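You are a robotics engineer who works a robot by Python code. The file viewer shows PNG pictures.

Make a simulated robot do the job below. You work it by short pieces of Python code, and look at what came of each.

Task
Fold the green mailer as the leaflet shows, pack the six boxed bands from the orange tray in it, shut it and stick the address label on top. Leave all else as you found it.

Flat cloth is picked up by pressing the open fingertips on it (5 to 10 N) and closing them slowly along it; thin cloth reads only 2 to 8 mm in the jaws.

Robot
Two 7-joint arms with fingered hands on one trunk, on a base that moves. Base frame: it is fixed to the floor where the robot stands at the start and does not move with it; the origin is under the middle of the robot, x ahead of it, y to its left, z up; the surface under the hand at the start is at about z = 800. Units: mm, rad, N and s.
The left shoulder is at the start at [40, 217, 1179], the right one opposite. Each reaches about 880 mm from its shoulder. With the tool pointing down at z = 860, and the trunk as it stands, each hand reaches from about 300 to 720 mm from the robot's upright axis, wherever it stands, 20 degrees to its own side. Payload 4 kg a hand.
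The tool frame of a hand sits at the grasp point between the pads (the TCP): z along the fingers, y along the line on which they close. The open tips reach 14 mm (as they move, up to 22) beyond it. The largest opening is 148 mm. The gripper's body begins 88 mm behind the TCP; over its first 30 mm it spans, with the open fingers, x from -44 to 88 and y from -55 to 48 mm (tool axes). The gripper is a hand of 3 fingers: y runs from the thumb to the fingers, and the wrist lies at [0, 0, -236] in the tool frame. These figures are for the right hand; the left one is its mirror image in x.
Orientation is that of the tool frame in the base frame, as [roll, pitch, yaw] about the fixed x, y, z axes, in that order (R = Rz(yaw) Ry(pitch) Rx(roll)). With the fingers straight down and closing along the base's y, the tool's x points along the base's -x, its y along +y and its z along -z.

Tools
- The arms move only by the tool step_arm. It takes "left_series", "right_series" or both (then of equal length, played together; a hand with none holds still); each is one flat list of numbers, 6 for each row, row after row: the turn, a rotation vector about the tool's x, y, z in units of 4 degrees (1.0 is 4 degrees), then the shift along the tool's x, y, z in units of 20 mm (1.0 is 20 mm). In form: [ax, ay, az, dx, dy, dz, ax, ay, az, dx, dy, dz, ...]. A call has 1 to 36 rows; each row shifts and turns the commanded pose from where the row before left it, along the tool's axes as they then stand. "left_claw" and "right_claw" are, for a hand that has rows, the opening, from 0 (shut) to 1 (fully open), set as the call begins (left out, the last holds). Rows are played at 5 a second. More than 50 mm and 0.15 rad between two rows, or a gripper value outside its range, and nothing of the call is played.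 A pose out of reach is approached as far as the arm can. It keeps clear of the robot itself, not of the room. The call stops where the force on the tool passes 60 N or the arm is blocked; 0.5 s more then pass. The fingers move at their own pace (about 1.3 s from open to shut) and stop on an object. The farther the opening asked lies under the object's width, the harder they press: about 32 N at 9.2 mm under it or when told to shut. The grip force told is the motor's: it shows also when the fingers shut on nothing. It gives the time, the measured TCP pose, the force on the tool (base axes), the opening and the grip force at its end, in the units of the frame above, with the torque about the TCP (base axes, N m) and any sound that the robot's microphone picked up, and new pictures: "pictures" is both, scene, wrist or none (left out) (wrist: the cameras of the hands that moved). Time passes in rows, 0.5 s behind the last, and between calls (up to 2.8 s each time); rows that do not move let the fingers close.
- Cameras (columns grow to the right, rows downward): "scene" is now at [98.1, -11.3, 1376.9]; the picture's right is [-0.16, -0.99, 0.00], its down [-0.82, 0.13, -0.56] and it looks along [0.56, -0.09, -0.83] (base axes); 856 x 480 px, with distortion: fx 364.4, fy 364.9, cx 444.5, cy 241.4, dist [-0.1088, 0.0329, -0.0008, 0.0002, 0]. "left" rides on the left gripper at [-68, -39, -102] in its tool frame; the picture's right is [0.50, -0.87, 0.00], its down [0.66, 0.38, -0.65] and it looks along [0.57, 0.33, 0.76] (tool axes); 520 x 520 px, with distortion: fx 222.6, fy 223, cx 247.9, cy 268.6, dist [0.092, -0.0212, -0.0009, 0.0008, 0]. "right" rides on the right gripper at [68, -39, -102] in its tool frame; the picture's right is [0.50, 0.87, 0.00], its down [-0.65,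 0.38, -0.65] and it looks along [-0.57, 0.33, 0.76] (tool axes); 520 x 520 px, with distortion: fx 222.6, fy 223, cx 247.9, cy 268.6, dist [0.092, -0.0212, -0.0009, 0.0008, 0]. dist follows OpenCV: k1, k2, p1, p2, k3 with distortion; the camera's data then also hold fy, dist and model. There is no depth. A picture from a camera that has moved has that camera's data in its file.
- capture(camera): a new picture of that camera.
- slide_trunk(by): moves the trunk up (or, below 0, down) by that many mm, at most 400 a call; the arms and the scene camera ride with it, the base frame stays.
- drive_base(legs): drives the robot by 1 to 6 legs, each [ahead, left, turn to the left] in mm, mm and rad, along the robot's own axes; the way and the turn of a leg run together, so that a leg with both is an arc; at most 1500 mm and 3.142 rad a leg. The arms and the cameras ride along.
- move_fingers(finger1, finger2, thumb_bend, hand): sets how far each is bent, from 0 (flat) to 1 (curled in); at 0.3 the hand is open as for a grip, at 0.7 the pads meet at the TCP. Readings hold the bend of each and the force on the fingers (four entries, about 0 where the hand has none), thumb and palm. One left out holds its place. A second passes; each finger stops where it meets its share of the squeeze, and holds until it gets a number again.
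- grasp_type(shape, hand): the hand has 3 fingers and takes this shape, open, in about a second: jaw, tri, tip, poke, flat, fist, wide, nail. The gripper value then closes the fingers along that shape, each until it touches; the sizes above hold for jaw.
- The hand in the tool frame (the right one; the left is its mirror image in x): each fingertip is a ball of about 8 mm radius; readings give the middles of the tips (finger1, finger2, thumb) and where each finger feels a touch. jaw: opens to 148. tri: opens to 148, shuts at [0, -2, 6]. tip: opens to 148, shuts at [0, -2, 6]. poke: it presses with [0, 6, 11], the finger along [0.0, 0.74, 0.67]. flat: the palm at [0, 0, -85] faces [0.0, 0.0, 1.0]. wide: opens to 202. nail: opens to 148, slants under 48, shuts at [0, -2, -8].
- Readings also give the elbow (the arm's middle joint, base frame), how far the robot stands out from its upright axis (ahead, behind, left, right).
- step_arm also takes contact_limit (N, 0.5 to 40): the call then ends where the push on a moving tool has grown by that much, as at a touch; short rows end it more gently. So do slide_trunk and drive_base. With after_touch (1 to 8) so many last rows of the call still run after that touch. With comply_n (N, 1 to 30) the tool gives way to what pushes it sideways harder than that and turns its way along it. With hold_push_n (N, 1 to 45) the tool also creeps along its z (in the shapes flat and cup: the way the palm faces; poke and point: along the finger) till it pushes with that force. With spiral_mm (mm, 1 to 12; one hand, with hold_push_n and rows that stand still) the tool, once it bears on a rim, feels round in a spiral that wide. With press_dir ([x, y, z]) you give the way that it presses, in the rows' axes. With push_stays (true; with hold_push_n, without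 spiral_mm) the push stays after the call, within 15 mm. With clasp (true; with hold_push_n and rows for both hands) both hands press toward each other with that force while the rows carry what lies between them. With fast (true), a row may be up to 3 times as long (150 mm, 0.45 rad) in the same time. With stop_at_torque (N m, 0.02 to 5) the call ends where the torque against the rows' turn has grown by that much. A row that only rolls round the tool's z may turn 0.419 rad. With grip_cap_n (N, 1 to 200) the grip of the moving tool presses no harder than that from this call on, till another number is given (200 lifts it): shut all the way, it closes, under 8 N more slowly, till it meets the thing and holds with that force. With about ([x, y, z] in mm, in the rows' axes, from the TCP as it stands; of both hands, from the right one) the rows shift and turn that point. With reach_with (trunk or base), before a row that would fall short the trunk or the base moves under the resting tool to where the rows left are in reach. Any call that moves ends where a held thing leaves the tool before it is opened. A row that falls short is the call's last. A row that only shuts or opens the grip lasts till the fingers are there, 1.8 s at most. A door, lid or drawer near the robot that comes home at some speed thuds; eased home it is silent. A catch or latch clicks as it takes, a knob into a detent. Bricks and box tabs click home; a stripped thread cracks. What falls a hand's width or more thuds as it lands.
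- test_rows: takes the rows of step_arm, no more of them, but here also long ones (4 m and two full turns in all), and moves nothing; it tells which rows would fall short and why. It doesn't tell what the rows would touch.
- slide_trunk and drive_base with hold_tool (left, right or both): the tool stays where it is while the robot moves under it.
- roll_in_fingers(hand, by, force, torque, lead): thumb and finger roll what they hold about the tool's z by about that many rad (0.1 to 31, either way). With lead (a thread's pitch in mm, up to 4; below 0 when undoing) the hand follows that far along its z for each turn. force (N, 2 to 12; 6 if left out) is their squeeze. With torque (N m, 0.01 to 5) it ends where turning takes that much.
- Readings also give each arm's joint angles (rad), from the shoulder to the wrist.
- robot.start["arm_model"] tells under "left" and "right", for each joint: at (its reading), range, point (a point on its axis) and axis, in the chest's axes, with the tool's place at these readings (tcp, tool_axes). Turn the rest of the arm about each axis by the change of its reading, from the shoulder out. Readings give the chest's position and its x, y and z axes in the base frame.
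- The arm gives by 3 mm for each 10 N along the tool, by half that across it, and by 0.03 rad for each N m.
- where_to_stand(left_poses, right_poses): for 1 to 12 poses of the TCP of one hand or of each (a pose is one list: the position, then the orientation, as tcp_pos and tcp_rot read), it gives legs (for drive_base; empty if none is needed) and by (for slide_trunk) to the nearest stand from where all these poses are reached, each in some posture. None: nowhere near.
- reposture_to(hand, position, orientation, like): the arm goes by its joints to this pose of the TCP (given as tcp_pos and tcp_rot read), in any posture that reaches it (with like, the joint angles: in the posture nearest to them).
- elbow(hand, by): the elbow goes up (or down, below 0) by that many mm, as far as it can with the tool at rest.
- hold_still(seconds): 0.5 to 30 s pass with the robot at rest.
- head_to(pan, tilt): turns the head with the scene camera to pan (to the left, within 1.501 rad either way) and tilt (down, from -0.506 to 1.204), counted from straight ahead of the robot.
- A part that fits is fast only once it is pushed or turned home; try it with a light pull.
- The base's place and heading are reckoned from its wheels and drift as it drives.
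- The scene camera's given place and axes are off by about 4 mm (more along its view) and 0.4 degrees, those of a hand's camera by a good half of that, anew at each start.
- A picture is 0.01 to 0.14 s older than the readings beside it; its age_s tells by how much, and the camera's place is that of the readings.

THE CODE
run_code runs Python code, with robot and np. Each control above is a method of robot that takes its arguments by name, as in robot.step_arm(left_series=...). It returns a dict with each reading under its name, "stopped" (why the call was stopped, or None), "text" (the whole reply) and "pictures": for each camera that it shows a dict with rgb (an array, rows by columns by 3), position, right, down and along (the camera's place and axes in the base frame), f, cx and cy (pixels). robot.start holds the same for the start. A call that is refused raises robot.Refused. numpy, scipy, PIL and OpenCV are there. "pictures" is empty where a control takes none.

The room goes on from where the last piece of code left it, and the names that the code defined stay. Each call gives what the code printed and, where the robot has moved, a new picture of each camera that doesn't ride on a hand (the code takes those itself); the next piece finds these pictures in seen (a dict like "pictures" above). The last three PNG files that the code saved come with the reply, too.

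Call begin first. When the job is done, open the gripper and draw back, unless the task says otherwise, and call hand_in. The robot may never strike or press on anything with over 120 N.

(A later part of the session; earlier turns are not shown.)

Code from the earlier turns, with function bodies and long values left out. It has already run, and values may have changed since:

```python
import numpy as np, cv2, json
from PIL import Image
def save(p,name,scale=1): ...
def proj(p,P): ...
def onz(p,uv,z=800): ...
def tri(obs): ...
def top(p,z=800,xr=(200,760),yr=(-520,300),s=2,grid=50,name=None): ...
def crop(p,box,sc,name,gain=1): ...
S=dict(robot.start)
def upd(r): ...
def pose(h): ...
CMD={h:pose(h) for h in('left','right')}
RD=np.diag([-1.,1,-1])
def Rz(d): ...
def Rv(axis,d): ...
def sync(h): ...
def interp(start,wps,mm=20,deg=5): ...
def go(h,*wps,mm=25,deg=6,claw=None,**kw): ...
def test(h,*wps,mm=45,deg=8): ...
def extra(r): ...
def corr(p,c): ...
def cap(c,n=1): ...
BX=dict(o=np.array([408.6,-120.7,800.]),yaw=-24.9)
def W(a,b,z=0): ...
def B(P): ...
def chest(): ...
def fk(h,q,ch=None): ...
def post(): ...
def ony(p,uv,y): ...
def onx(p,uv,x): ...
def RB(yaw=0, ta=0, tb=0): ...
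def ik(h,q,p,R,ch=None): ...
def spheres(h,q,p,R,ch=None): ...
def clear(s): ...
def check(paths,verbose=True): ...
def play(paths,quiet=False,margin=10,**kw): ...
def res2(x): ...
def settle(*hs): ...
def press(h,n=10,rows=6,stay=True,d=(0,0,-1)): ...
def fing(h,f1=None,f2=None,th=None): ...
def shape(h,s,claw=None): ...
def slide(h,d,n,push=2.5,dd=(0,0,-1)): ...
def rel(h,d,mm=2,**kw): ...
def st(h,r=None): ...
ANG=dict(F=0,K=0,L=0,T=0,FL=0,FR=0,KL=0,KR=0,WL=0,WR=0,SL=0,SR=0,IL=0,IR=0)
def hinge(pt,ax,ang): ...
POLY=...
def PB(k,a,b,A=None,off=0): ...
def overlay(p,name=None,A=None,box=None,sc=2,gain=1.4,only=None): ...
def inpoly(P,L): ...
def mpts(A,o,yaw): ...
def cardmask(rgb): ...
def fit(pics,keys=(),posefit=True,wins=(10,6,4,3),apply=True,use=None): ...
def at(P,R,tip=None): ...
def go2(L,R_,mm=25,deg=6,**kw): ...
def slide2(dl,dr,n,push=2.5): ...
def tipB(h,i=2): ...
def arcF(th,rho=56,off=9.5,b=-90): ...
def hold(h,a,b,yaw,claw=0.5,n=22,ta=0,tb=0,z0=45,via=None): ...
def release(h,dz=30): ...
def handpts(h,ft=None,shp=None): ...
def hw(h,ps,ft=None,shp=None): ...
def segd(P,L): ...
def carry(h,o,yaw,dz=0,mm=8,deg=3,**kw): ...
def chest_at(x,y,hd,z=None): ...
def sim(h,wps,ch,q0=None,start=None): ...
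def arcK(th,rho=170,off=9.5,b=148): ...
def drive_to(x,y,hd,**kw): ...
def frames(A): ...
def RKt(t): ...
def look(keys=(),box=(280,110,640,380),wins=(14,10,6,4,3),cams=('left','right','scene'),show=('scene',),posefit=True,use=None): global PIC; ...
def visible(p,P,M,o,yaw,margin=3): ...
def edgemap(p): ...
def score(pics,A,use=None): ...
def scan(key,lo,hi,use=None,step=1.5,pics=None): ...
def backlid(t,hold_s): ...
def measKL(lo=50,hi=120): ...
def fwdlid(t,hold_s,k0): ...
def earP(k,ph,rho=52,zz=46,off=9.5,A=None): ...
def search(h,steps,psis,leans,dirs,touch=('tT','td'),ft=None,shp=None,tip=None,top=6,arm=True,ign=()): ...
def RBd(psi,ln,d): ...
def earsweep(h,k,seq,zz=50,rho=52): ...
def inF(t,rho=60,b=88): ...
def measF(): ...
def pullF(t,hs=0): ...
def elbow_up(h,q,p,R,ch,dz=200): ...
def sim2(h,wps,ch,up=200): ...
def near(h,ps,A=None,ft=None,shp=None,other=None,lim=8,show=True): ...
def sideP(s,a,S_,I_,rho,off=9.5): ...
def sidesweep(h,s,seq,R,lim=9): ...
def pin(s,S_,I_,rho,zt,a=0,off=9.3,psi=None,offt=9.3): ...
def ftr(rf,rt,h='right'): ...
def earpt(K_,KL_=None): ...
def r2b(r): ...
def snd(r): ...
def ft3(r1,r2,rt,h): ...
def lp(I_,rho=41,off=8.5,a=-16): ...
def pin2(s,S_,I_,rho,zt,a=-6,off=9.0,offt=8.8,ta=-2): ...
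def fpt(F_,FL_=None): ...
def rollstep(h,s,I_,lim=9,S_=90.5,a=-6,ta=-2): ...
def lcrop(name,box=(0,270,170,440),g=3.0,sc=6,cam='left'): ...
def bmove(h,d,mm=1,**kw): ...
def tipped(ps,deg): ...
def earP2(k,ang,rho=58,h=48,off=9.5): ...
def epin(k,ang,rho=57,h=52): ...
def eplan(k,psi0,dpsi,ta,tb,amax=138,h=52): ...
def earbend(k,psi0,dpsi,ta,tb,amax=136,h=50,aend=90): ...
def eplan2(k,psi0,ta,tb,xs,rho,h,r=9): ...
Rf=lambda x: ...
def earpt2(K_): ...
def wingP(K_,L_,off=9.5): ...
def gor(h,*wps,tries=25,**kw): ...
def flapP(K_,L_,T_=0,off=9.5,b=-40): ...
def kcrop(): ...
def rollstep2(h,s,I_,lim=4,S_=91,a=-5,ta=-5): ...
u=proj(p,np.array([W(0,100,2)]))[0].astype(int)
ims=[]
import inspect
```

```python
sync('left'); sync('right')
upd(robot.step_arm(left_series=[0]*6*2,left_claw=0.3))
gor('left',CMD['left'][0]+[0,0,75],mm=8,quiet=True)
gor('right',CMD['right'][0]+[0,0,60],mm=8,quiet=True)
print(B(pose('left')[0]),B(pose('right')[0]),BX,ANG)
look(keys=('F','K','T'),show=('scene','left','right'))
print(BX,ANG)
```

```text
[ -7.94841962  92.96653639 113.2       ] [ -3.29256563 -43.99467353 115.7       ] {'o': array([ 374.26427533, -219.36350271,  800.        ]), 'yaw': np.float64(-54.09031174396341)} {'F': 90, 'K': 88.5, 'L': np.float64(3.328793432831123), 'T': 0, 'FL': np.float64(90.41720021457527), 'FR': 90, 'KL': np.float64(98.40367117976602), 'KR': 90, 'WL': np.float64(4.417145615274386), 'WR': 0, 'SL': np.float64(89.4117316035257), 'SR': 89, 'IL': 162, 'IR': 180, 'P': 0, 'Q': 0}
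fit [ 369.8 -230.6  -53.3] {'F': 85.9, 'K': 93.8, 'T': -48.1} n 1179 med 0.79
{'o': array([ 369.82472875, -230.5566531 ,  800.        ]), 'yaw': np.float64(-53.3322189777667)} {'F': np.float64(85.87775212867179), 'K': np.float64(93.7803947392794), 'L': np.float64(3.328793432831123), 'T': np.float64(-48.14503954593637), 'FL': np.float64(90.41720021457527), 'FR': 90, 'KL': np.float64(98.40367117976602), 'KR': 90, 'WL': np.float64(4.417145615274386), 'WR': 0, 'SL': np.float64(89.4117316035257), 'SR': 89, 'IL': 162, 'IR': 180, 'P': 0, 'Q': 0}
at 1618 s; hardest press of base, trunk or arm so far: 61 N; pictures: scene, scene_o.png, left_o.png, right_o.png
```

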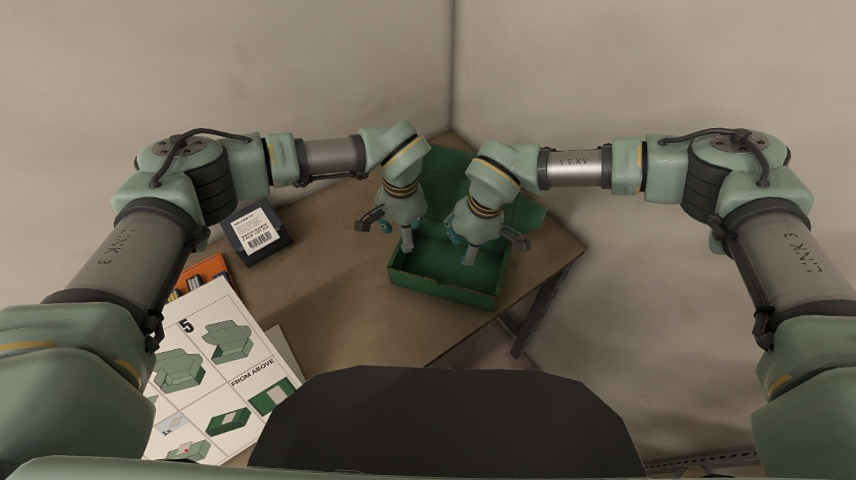

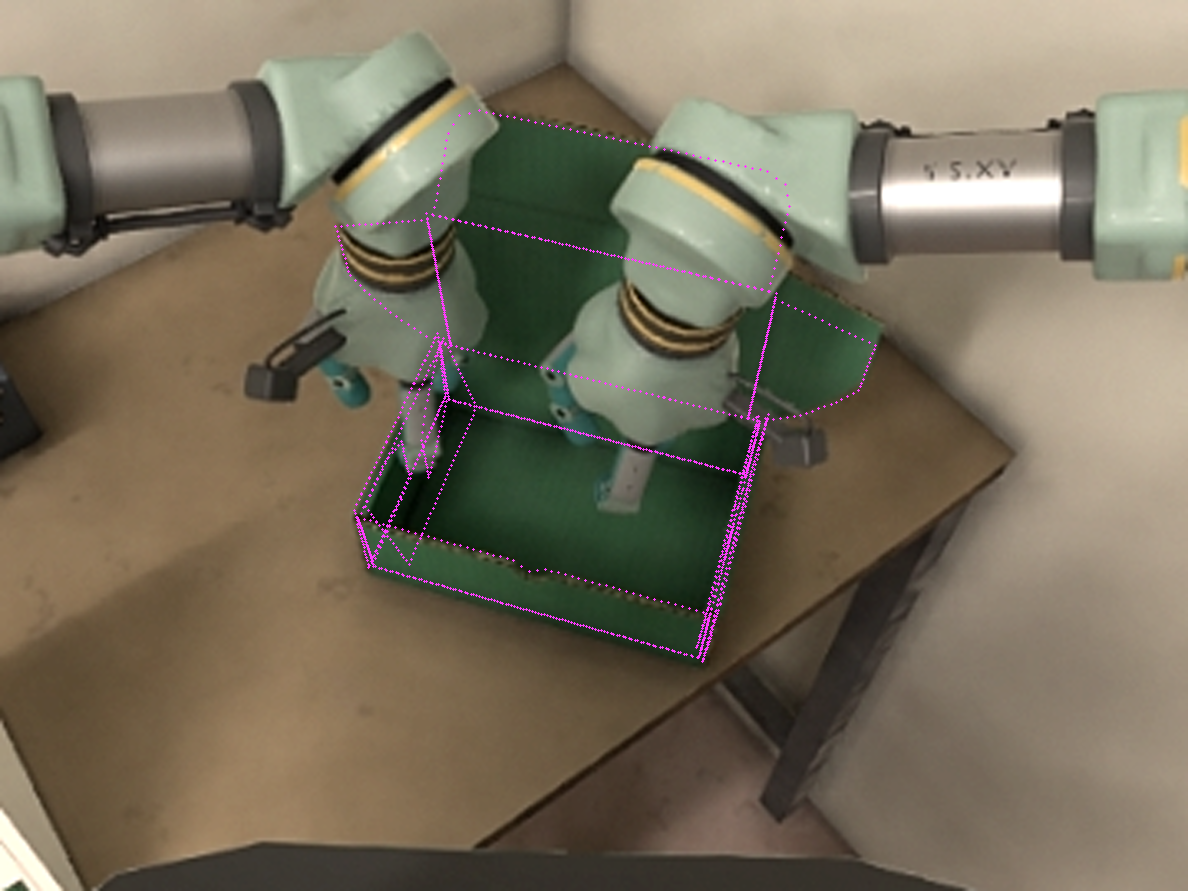

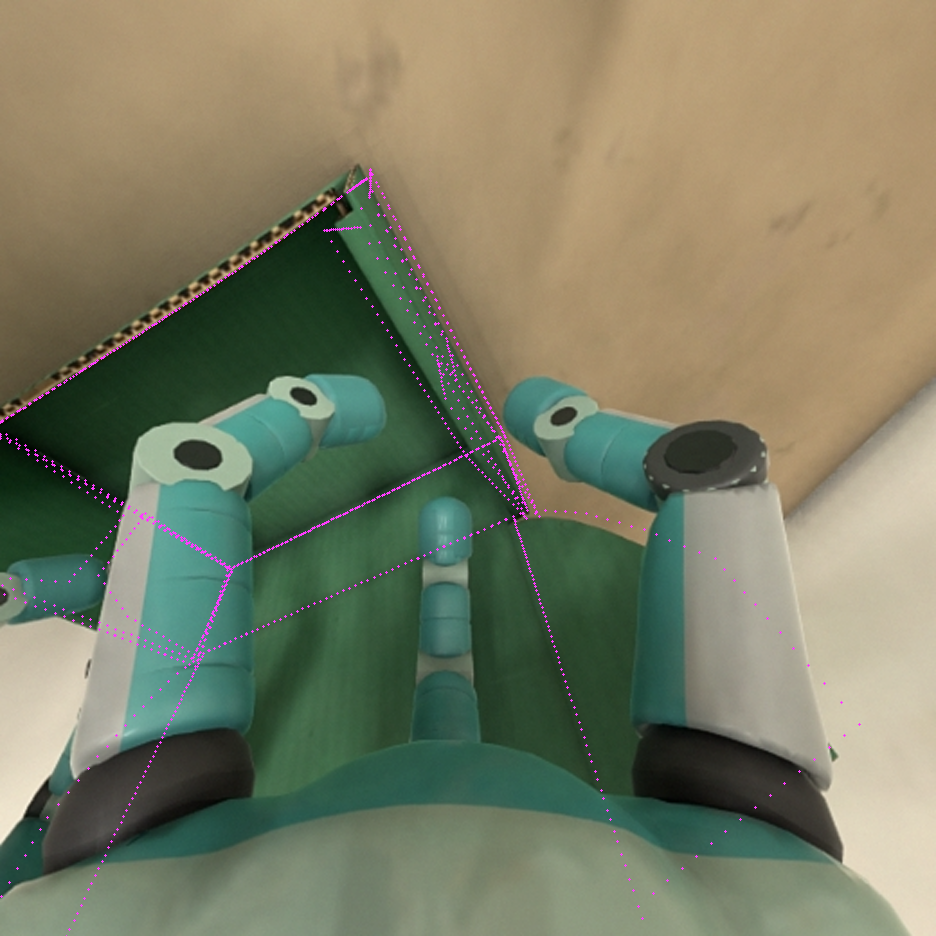

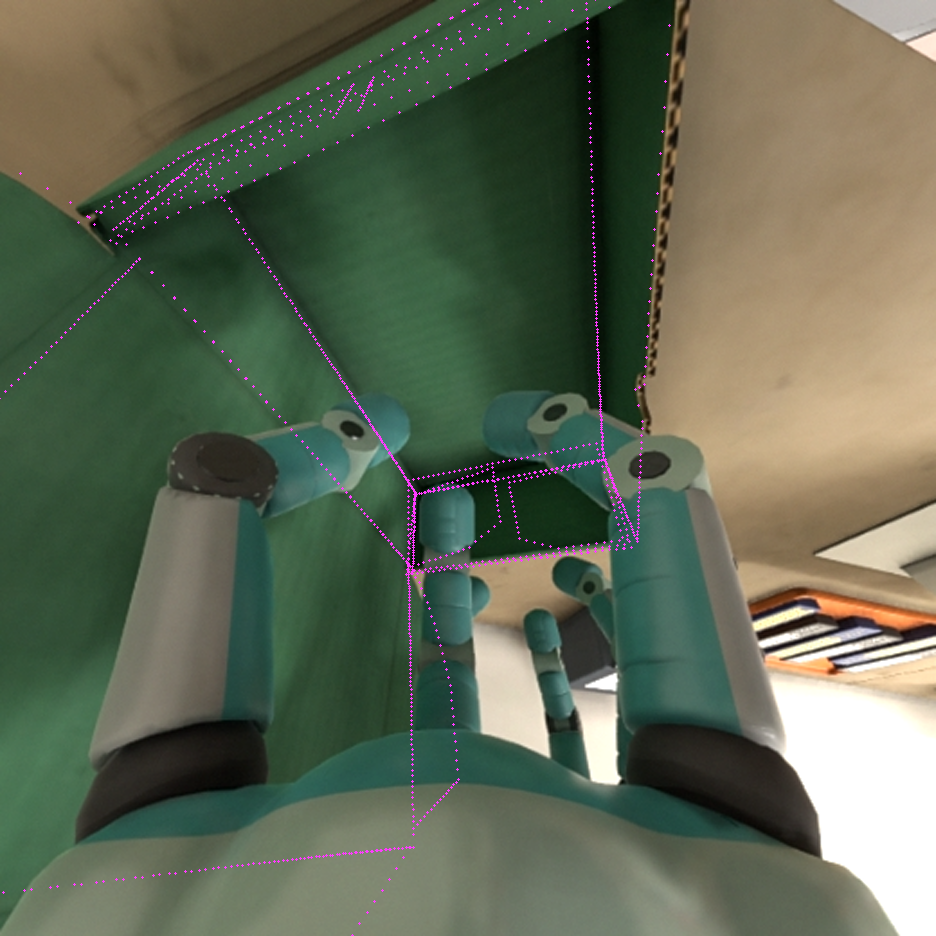

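```python
ANG.update(F=90,K=88.5,L=2,T=0,IL=180,SL=89,FL=90,KL=90)
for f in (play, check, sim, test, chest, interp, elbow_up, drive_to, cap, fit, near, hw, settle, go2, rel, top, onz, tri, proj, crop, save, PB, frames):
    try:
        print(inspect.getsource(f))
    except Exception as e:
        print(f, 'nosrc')
print(S['trunk travel left (down, up)'],S['chest position'],S['left_elbow'],S['right_elbow'],S['stands out'])
print(POLY)
```

```text
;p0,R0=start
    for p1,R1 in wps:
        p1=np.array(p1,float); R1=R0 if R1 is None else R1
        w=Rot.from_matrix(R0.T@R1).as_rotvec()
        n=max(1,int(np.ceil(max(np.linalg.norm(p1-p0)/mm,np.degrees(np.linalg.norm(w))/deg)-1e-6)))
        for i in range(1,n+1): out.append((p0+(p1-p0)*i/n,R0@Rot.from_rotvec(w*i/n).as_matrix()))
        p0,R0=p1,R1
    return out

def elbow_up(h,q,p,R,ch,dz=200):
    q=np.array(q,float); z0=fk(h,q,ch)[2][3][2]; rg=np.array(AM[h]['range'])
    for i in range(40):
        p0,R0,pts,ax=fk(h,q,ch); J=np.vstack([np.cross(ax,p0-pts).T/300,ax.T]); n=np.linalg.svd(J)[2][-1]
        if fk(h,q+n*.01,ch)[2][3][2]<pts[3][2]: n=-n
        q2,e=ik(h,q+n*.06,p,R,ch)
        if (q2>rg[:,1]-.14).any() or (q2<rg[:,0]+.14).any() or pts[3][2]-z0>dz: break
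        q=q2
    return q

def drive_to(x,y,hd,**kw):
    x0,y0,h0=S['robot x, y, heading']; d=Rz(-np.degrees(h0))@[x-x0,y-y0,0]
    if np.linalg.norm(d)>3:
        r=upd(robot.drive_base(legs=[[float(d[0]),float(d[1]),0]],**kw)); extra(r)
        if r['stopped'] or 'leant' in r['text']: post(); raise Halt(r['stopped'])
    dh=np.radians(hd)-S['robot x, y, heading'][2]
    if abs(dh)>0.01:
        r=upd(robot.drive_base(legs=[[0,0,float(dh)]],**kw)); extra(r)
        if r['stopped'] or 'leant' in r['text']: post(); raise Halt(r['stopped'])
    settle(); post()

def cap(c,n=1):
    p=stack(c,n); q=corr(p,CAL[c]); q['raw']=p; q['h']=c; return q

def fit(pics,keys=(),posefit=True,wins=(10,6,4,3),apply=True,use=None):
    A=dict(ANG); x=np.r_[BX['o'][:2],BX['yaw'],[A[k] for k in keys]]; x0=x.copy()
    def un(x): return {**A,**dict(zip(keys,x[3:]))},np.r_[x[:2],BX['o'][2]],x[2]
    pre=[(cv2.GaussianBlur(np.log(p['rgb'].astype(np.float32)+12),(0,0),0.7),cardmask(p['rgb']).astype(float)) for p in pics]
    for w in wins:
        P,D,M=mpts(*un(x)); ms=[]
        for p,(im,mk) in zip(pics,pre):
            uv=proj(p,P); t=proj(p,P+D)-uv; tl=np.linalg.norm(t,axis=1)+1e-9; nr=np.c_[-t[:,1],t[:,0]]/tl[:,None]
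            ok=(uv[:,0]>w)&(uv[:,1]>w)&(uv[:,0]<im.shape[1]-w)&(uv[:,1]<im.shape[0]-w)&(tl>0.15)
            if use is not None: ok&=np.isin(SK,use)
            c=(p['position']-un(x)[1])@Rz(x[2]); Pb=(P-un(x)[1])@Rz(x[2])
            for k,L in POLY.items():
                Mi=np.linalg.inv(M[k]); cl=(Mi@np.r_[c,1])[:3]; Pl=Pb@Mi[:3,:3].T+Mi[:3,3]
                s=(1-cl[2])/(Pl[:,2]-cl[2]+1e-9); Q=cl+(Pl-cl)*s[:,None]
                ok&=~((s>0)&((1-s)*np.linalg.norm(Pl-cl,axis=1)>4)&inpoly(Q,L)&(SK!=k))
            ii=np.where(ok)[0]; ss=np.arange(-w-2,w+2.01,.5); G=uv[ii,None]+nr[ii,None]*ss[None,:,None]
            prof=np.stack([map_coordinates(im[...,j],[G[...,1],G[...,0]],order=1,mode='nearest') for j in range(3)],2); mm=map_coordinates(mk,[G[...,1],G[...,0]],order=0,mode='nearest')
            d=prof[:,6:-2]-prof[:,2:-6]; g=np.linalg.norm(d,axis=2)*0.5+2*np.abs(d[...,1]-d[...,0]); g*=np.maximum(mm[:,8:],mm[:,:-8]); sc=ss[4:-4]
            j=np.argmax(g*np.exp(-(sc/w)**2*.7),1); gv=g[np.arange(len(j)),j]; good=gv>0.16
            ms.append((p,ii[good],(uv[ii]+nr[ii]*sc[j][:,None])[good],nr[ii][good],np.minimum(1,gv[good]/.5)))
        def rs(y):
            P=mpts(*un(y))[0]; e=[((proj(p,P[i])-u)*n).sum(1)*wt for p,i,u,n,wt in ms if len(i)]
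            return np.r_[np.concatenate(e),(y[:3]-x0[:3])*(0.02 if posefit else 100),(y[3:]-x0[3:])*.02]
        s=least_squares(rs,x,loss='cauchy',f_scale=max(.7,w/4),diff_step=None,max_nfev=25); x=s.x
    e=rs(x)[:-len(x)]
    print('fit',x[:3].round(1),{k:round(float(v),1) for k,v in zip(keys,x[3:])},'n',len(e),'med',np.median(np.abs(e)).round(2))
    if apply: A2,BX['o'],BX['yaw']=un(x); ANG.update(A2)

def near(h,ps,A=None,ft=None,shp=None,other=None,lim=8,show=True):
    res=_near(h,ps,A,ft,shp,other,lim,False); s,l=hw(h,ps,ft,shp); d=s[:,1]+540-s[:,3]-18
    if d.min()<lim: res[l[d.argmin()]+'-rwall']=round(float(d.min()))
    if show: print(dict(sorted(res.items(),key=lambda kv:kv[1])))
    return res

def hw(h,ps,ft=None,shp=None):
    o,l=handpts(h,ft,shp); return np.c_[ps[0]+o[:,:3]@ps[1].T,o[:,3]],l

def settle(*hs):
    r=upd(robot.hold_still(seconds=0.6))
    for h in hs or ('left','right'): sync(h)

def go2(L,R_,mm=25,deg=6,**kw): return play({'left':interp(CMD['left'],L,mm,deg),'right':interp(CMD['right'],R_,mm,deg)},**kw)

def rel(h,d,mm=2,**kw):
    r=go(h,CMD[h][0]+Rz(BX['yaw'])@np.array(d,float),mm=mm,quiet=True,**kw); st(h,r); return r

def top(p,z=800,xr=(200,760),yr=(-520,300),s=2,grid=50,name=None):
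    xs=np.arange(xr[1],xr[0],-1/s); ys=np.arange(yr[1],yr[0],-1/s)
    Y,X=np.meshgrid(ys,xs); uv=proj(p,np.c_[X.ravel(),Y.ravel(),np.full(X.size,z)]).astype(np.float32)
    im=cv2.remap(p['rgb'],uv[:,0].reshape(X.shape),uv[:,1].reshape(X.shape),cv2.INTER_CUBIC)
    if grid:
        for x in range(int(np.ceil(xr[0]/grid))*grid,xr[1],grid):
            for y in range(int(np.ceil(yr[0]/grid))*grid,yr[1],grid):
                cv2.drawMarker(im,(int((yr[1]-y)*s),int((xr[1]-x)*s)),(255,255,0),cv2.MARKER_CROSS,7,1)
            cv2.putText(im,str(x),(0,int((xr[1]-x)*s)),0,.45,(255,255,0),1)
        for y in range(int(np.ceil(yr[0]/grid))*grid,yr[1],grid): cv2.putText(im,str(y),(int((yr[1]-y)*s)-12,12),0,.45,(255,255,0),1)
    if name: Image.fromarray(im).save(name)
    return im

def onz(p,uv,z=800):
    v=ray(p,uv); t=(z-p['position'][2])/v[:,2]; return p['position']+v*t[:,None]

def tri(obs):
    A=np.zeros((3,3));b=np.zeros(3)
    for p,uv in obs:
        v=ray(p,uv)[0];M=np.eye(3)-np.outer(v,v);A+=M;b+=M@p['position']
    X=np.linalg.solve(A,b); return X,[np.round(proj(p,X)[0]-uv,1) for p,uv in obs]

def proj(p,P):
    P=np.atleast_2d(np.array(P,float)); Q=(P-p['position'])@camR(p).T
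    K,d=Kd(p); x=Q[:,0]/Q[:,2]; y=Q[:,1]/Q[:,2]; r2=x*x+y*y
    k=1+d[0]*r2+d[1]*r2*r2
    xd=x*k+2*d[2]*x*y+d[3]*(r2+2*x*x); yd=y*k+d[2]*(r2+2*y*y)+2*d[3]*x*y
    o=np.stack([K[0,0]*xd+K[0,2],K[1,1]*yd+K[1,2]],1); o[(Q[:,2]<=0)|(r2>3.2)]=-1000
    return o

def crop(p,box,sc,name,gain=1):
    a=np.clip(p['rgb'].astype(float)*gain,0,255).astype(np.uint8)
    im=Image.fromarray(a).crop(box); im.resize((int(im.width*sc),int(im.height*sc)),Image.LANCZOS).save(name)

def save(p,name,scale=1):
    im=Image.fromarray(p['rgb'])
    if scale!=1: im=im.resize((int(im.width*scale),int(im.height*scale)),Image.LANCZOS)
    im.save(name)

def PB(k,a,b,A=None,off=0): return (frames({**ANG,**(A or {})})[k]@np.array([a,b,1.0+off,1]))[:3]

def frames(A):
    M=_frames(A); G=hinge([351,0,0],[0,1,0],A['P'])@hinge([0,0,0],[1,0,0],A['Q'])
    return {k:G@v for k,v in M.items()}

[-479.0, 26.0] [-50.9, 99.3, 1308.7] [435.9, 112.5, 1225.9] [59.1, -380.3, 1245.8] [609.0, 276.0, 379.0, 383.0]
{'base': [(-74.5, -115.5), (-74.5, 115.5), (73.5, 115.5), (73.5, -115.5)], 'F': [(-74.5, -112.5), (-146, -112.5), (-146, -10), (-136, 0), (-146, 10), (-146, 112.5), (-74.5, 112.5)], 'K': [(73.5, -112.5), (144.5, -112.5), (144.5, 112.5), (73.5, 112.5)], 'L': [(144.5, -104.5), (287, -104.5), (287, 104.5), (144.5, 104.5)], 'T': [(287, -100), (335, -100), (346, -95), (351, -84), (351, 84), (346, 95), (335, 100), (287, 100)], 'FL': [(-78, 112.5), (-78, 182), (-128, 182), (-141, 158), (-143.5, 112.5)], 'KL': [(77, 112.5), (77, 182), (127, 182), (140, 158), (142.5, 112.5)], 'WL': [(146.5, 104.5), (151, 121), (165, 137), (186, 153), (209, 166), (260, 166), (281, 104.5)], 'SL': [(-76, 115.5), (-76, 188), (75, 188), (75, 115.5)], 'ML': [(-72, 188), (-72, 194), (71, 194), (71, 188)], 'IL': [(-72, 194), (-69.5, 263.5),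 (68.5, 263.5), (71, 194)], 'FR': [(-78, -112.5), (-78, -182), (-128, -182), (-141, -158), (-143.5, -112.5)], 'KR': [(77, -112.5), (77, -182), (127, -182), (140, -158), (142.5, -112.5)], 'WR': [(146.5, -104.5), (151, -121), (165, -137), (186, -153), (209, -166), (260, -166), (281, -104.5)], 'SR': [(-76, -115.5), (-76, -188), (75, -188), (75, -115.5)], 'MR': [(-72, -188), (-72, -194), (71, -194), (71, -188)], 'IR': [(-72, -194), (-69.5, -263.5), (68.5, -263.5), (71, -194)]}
at 1618 s; hardest press of base, trunk or arm so far: 61 N; pictures: none, as the robot has not moved
```

```python
def RW(psi,tx=0,ty=0):
    t=np.hypot(tx,ty); T=np.eye(3) if t==0 else Rv([-ty,tx,0],t)
    return T@Rz(psi)@RD
post()
p0=CMD['left'][0]
wps=[(W(-40,110,150),RB(170,-6,4)),(np.array([500,20,985.]),RW(100,-8,0)),(np.array([590,200,990.]),RW(70,-10,0)),(np.array([600,340,980.]),RW(60,-10,0))]
print(sim('left',wps,chest())[0]); print(sim2('left',wps,chest(),100))
for ps in interp(CMD['left'],wps[:2],40,10): near('left',ps)
test('left',*wps)
```

```text
left [444.9, -158.4, 913.2] elb [435.9, 112.5, 1225.9] [1.337, 0.333, -1.712, 1.41, -2.37, 1.616, 2.005]
right [336.7, -242.5, 915.7] elb [59.1, -380.3, 1245.8] [1.407, 0.342, -1.85, 1.6, -2.208, 1.267, 2.128]
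[609.0, 276.0, 379.0, 383.0] [-479.0, 26.0] [-52.9, 102.9, -0.654]
{'ik': (50, 19)}
{'ik': (50, 19)}
{}
{}
{}
{}
{}
{}
{}
TEST 15 every row is in reach
left fingertips at the last pose, as now bent (base frame): [[603.0, 370.0, 974.0], [577.0, 325.0, 970.0], [628.0, 324.0, 979.0]]
at 1618 s; hardest press of base, trunk or arm so far: 61 N; pictures: scene
```

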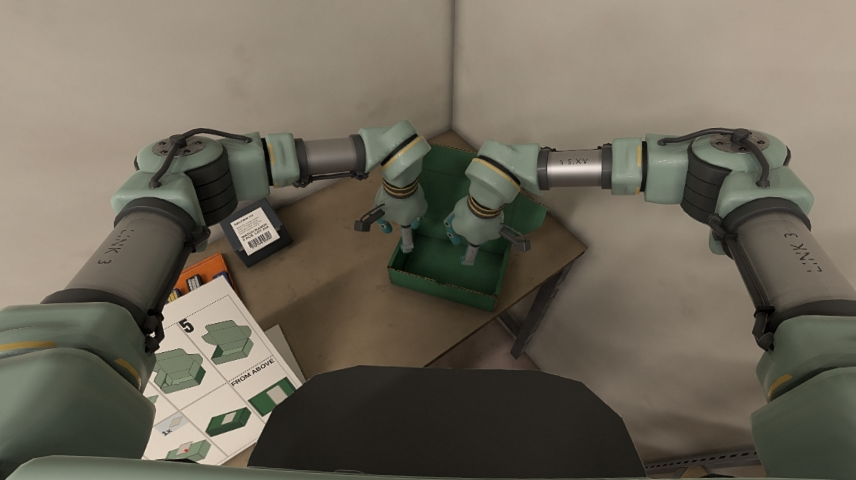

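```python
gor('left',*wps[:2],claw=0.8,mm=20); post()
V=[cap('left',2)]
go('left',wps[2],mm=20); post(); V.append(cap('left',2))
go('left',wps[3],mm=20); post(); V.append(cap('left',2))
for i,p in enumerate(V): save(p,f'v{i}.png',1.8)
```

```text
clear: {'arms': (35, 0)}
l t=1621.3 p=[500.4  20.4 986.3] err=[0.4 0.4 1.3] 0.0deg F=[0.0, 0.0, 0.1] ff=[0.0, 0.1, 0.0, 0.1, 0.0, 0.1] w=118.6 elb=[471.1, 296.4, 1289.9]
left [500.4, 20.4, 986.3] elb [471.1, 296.4, 1289.9] [1.525, 0.855, -1.798, 1.895, -2.314, 1.616, 1.44]
right [337.0, -241.0, 916.2] elb [61.5, -382.0, 1243.2] [1.407, 0.342, -1.85, 1.599, -2.206, 1.267, 2.126]
[560.0, 276.0, 546.0, 381.0] [-479.0, 26.0] [-52.9, 102.9, -0.654]
l t=1623.9 p=[591.2 200.8 988.8] err=[ 1.2  0.8 -1.2] 0.5deg F=[0.3, 0.7, 0.3] ff=[0.0, 0.1, 0.1, 0.1, 0.1, 0.0] w=118.6 elb=[421.9, 437.4, 1310.0]
left [591.2, 200.8, 988.8] elb [421.9, 437.4, 1310.0] [1.599, 1.276, -1.904, 1.817, -2.224, 1.431, 0.494]
right [337.1, -240.7, 916.3] elb [63.5, -381.6, 1247.7] [1.398, 0.34, -1.852, 1.59, -2.208, 1.26, 2.122]
[560.0, 276.0, 630.0, 380.0] [-479.0, 26.0] [-52.9, 102.9, -0.654]
l t=1625.9 p=[601.5 338.6 979.1] err=[ 1.5 -1.4 -0.9] 0.5deg F=[-0.6, -0.6, 0.2] ff=[0.0, 0.1, 0.1, 0.0, 0.0, 0.0] w=118.6 elb=[358.4, 517.5, 1296.7]
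left [601.5, 338.6, 979.1] elb [358.4, 517.5, 1296.7] [1.59, 1.557, -1.89, 1.735, -2.152, 1.37, -0.026]
right [336.9, -240.7, 916.4] elb [61.9, -383.6, 1243.0] [1.412, 0.346, -1.847, 1.6, -2.199, 1.271, 2.119]
[560.0, 276.0, 675.0, 381.0] [-476.0, 29.0] [-52.9, 102.9, -0.654]
at 1626 s; hardest press of base, trunk or arm so far: 61 N; pictures: scene, v0.png, v1.png, v2.png
```

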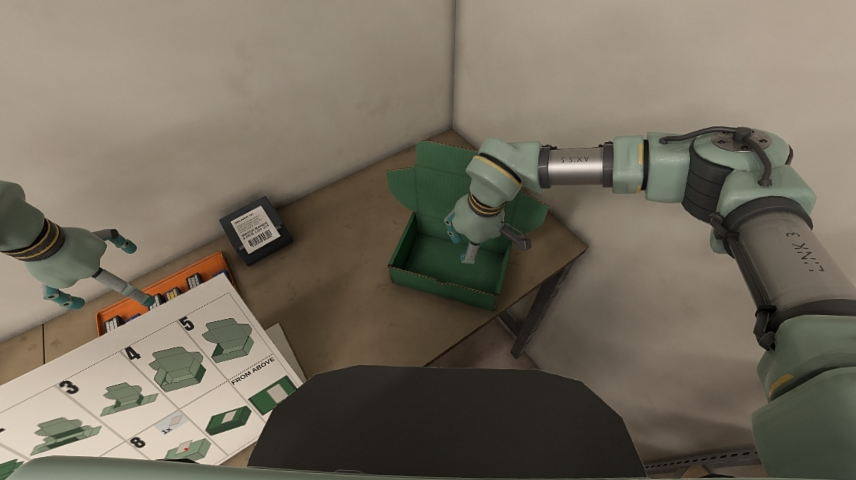

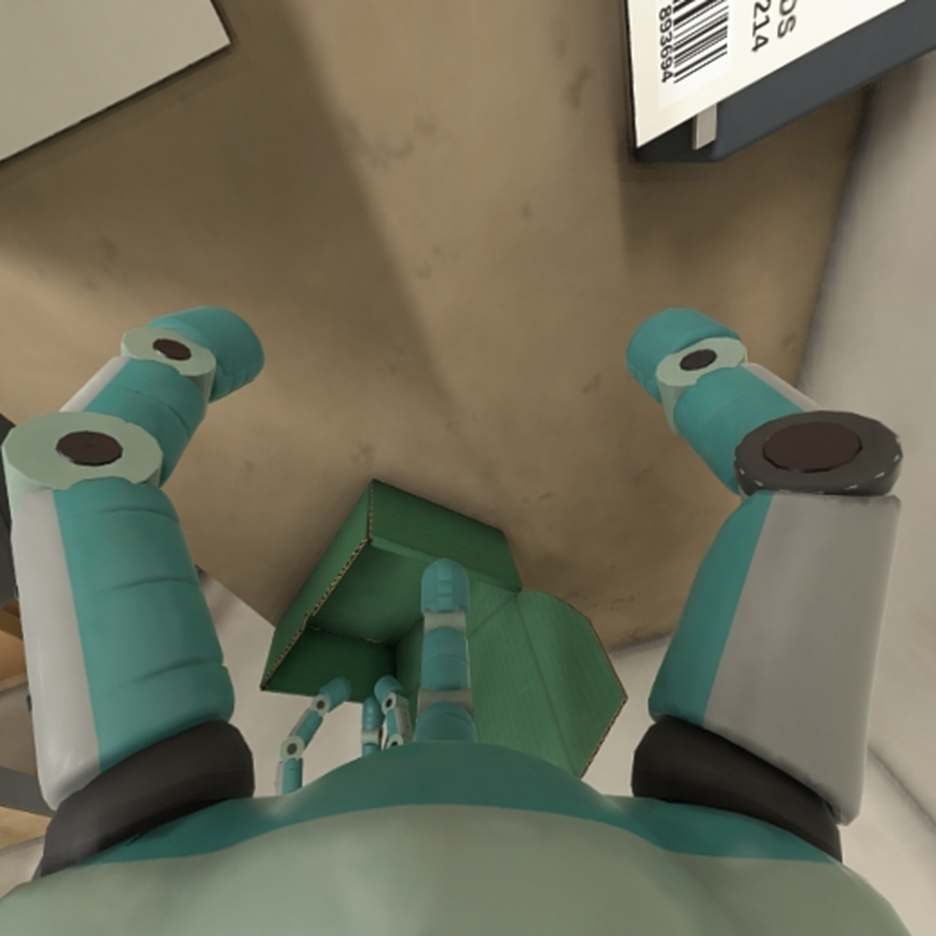

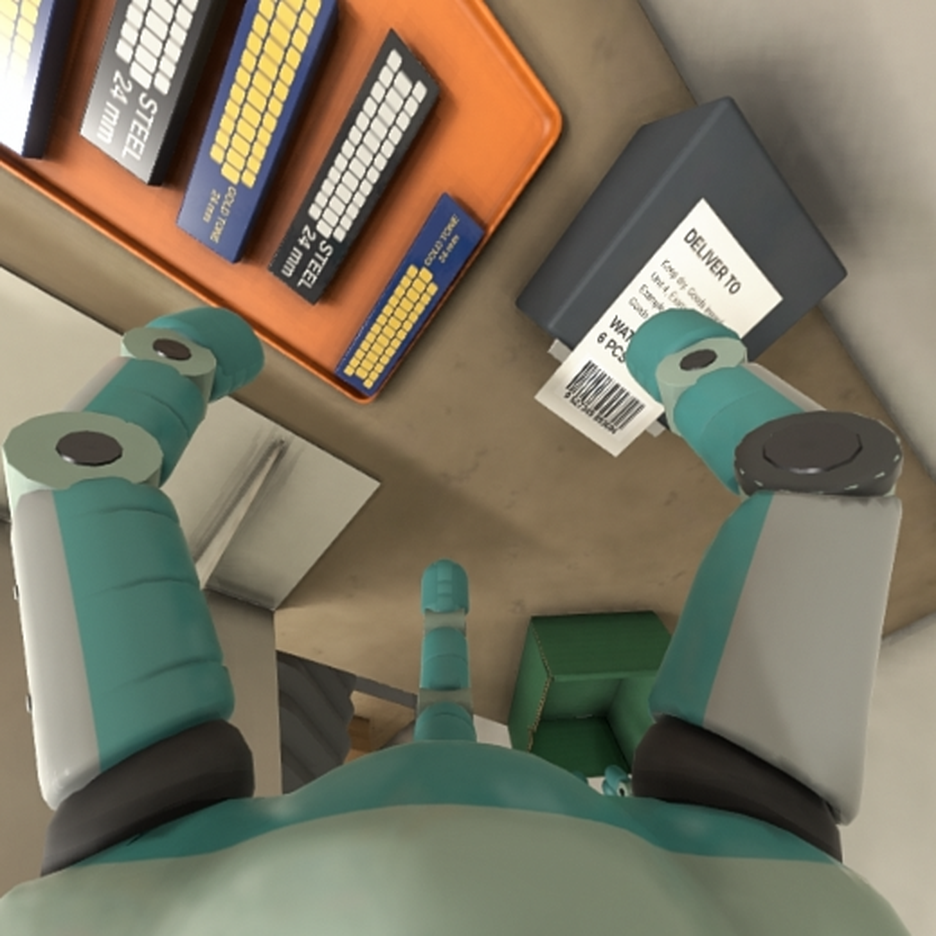

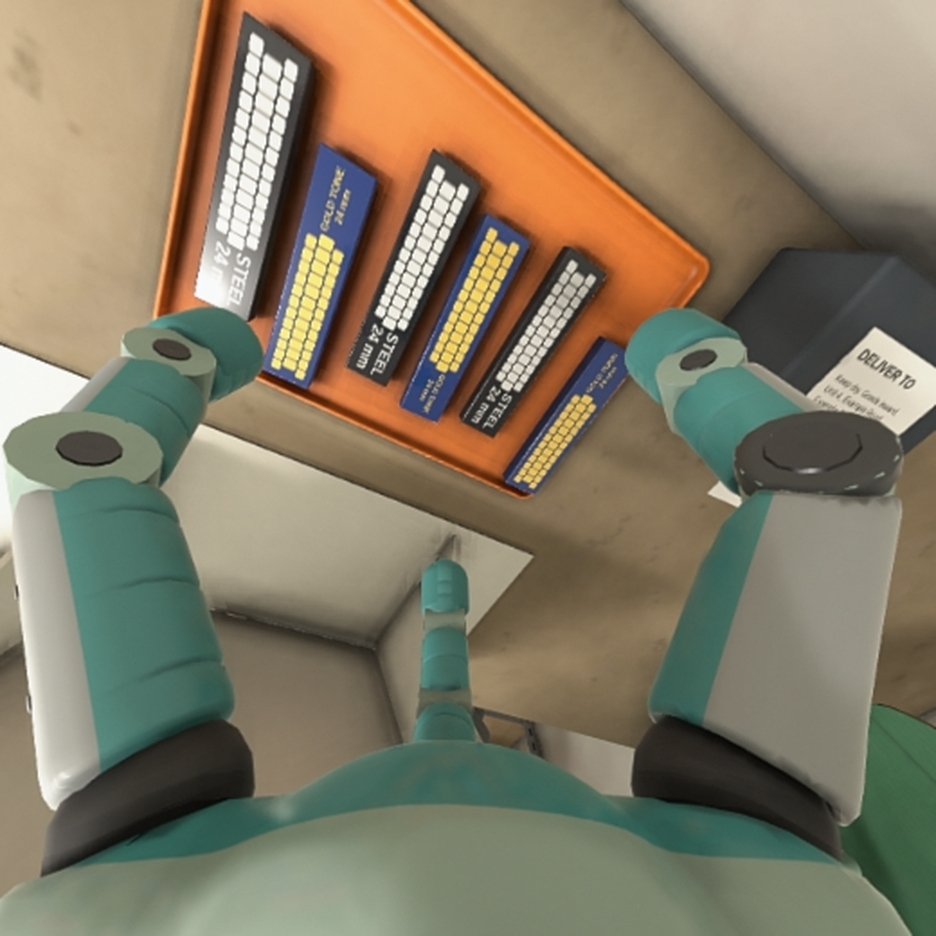

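```python
go('left',(np.array([590,430,950.]),RW(90,-8,0)),mm=20); V.append(cap('left',2))
go('left',(np.array([590,300,940.]),RW(20,-5,0)),mm=20); V.append(cap('left',2)); post()
s=1.8
for uvs in [((392,30),(567,246)),((439,89),(606,273)),((266,275),(460,415)),((312,301),(490,436)),((443,193),(601,337)),((335,368),(505,478)),((371,394),(530,494)),((178,222),(400,406)),((231,261),(433,420)),((80,133),(347,364)),((148,182),(381,384))]:
    print(tri([(V[1],(np.array(uvs[0])+.5)/s-.5),(V[2],(np.array(uvs[1])+.5)/s-.5)]))
save(V[3],'v3.png',1.8); save(V[4],'v4.png',1.8)
```

```text
l t=1627.6 p=[593.3 427.1 950.5] err=[ 3.3 -2.9  0.5] 0.3deg F=[0.0, 1.0, -0.6] ff=[0.1, 0.1, 0.1, 0.0, 0.1, 0.0] w=118.6 elb=[324.8, 543.7, 1296.1]
l t=1630.4 p=[592.  299.1 939.7] err=[ 2.  -0.9 -0.3] 0.5deg F=[-0.1, 0.2, 0.4] ff=[0.0, 0.1, 0.0, 0.0, 0.0, 0.0] w=118.6 elb=[390.4, 483.6, 1292.3]
left [592.0, 299.1, 939.7] elb [390.4, 483.6, 1292.3] [1.457, 1.422, -1.878, 1.67, -2.072, 1.3, -0.639]
right [337.2, -241.2, 915.7] elb [61.4, -378.8, 1245.5] [1.405, 0.342, -1.85, 1.595, -2.204, 1.264, 2.121]
[560.0, 276.0, 641.0, 381.0] [-476.0, 29.0] [-52.9, 102.9, -0.654]
(array([688.29642627, 287.00632636, 806.62375333]), [array([ 0.3, -0.5]), array([-0.3,  0.4])])
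(array([687.64655865, 257.5909054 , 811.14183806]), [array([ 0.9, -1.2]), array([-0.8,  0.9])])
(array([559.83848254, 289.29169629, 803.34560047]), [array([ 2.2, -3. ]), array([-1.6,  2.5])])
(array([561.8494766 , 261.61563628, 810.28927697]), [array([ 0.1, -0.1]), array([-0. ,  0.1])])
(array([657.99634733, 230.30863592, 803.69755683]), [array([ 0.6, -0.7]), array([-0.6,  0.6])])
(array([534.45329459, 229.40702415, 810.23239609]), [array([ 0.4, -0.4]), array([-0.3,  0.4])])
(array([531.23497547, 199.35213919, 807.85070634]), [array([-0.4,  0.4]), array([ 0.3, -0.4])])
(array([552.21917094, 334.27523086, 811.67202798]), [array([ 0.1, -0.1]), array([-0. ,  0.1])])
(array([551.87703277, 307.03550366, 808.31809128]), [array([ 0.4, -0.5]), array([-0.3,  0.4])])
(array([561.05726295, 378.60702133, 812.87356319]), [array([ 1.2, -1.5]), array([-0.7,  1.2])])
(array([558.90429132, 352.49852172, 806.97142951]), [array([ 0.2, -0.2]), array([-0.1,  0.2])])
at 1630 s; hardest press of base, trunk or arm so far: 61 N; pictures: scene, v3.png, v4.png
```

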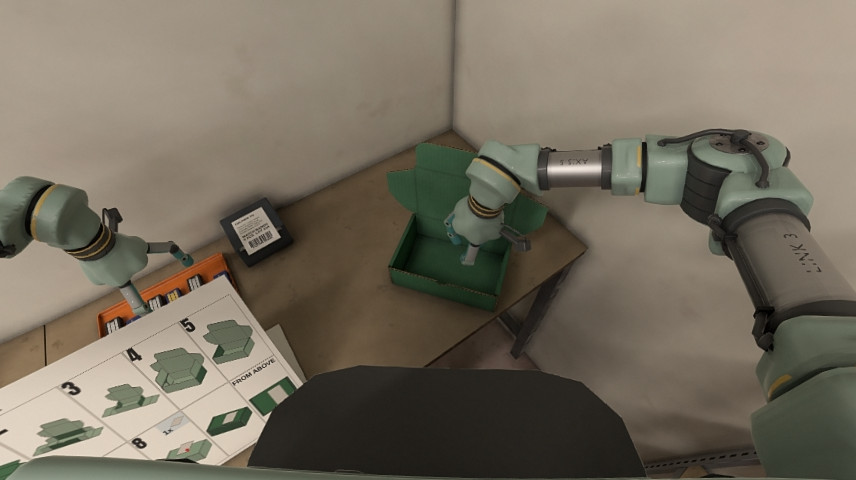

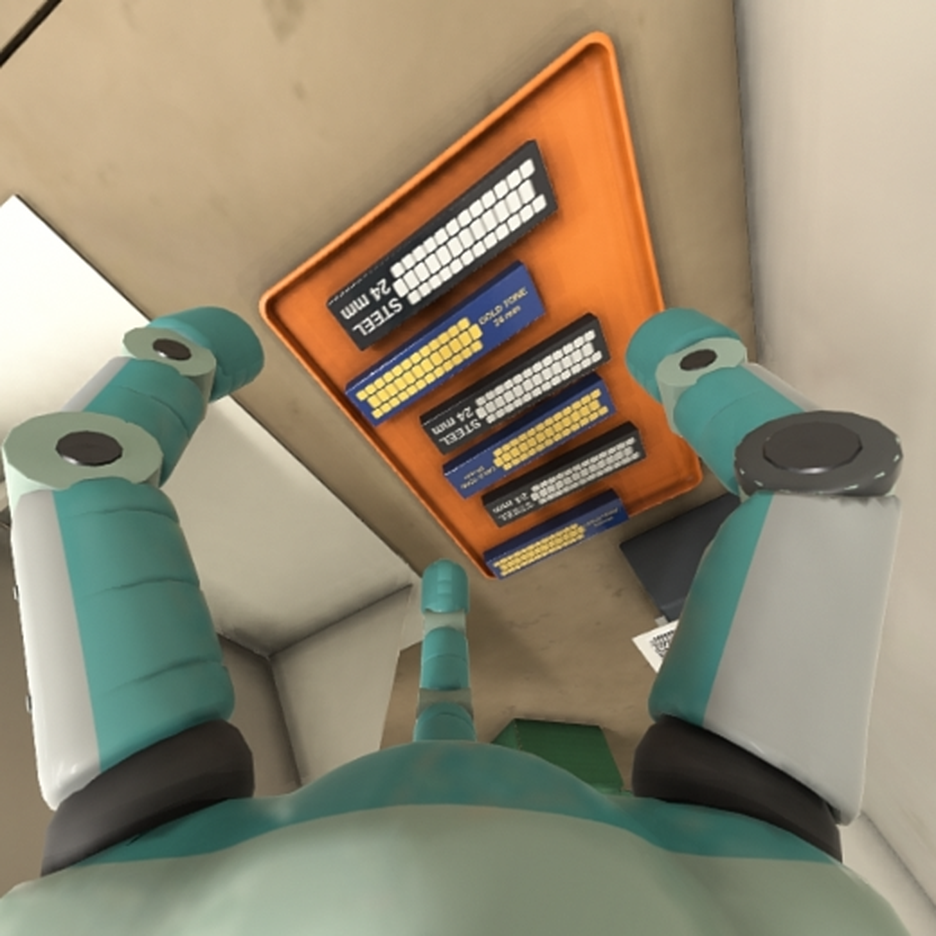

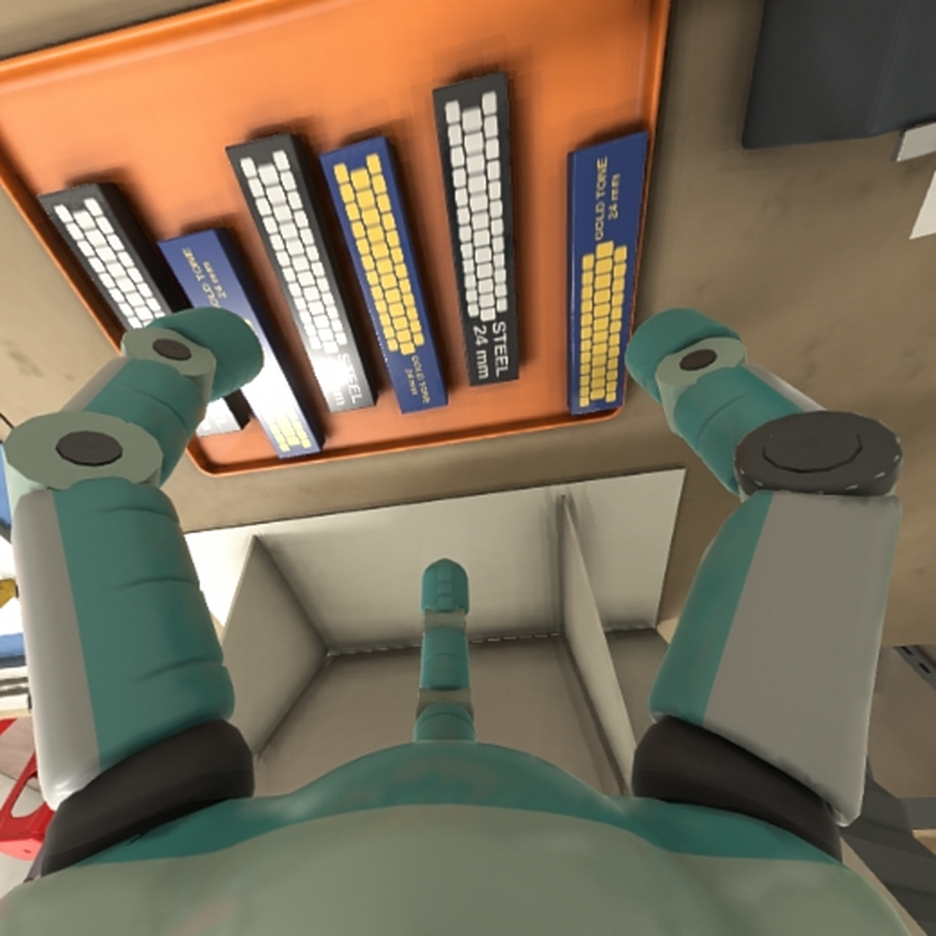

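```python
from scipy.ndimage import gaussian_filter as gf
def g(im): 
    x=im.astype(float)[...,0]*0+im.astype(float)[...,1]; return x-gf(x,6)
kw=dict(xr=(560,680),yr=(250,390),s=2,grid=0)
for z in range(806,826,2):
    ims=[g(top(p,z,**kw)) for p in V[2:5]]; ims=[i/np.linalg.norm(i) for i in ims]
    print(z,[round(float((ims[i]*ims[j]).sum()),2) for i,j in((0,1),(0,2),(1,2))])
kw=dict(xr=(500,750),yr=(170,540),s=3,grid=50)
top(V[2],815,name='t2.png',**kw);top(V[3],815,name='t3.png',**kw);top(V[4],815,name='t4.png',**kw);
```

```text
806 [0.06, -0.16, -0.07]
808 [-0.08, -0.13, -0.04]
810 [-0.2, -0.07, 0.08]
812 [-0.21, -0.0, 0.01]
814 [-0.12, 0.14, -0.17]
816 [0.11, 0.44, -0.12]
818 [0.5, 0.76, 0.26]
820 [0.62, 0.77, 0.42]
822 [0.24, 0.42, -0.17]
824 [-0.16, 0.09, -0.27]
at 1630 s; hardest press of base, trunk or arm so far: 61 N; pictures: t2.png, t3.png, t4.png
```

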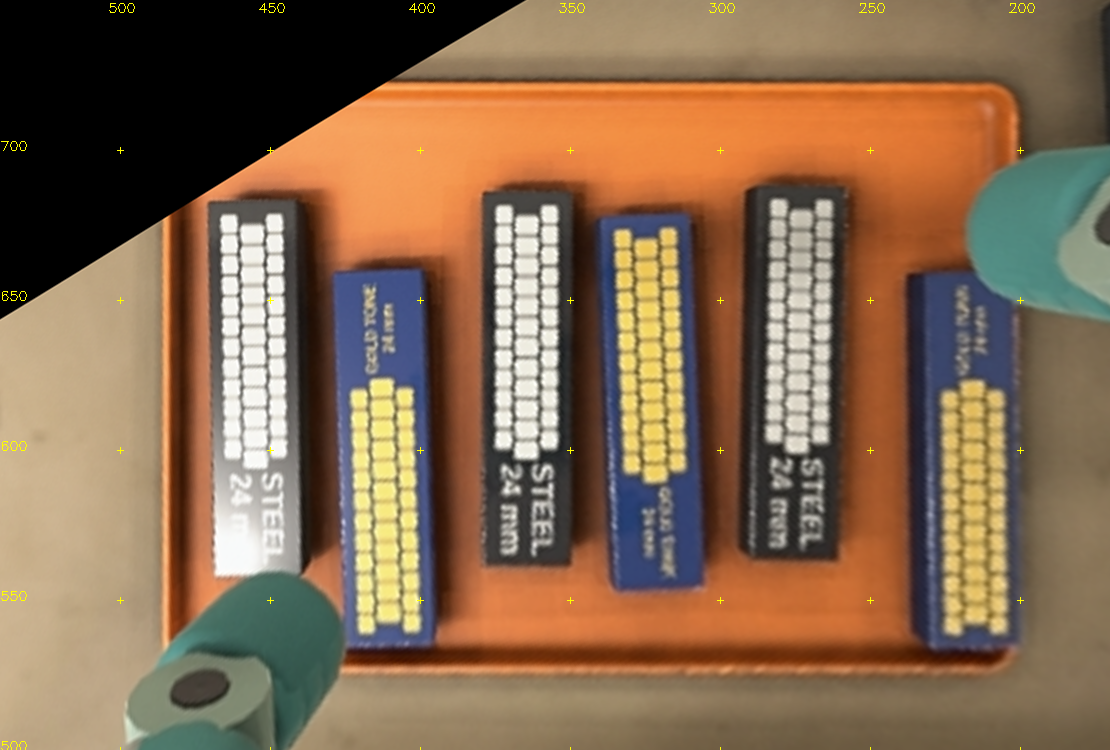

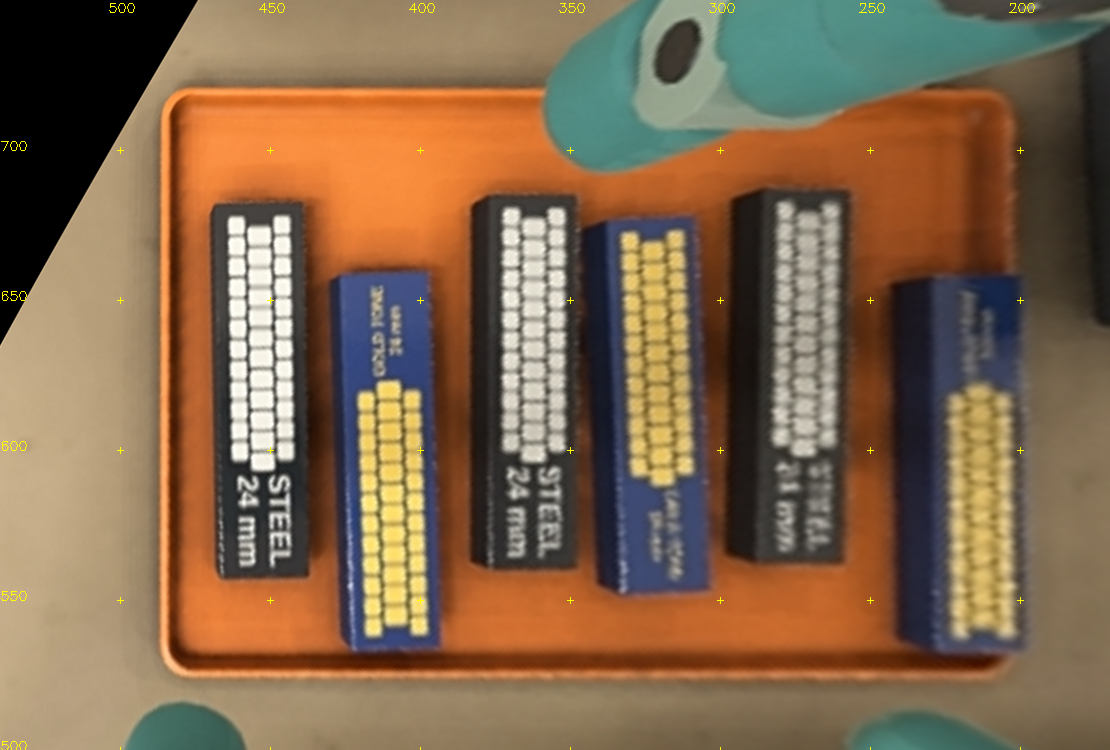

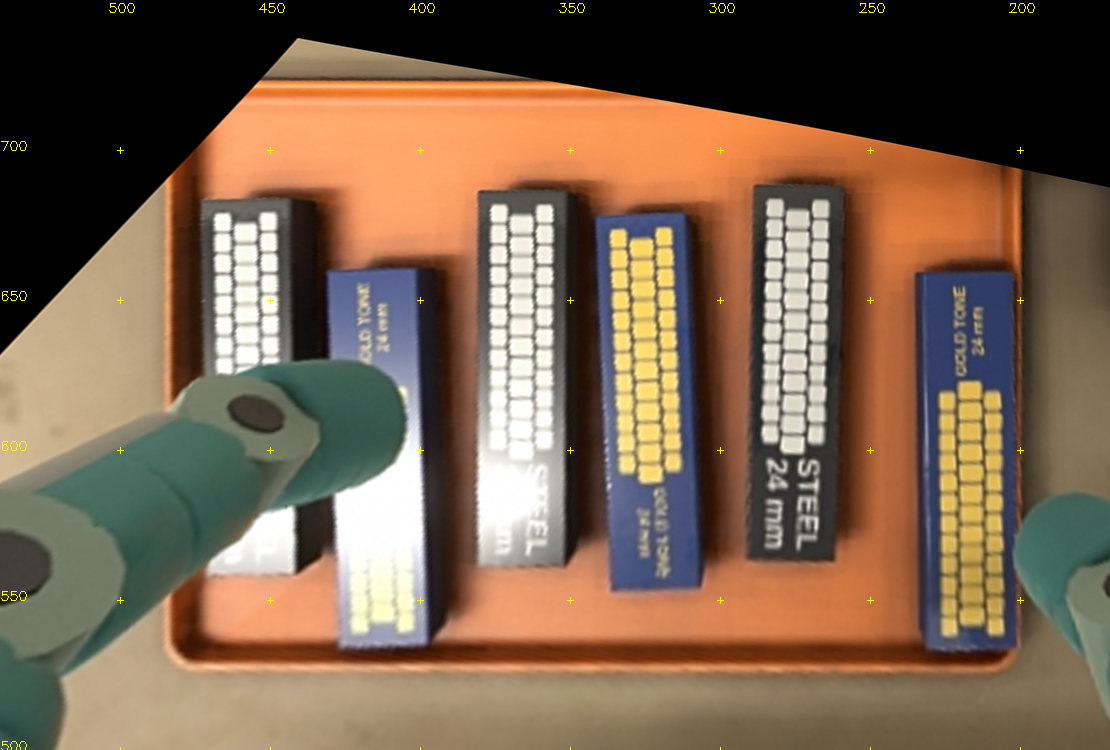

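```python
kw=dict(xr=(510,740),yr=(180,500),s=4,grid=20)
top(V[2],819.5,name='t2.png',**kw);top(V[3],819.5,name='t3.png',**kw);top(V[4],819.5,name='t4.png',**kw);
print([p['position'].round() for p in V])
```

```text
[array([ 513.,   92., 1090.]), array([ 632.,  250., 1099.]), array([ 652.,  378., 1091.]), array([ 617.,  495., 1057.]), array([ 661.,  284., 1048.])]
at 1630 s; hardest press of base, trunk or arm so far: 61 N; pictures: t2.png, t3.png, t4.png
```

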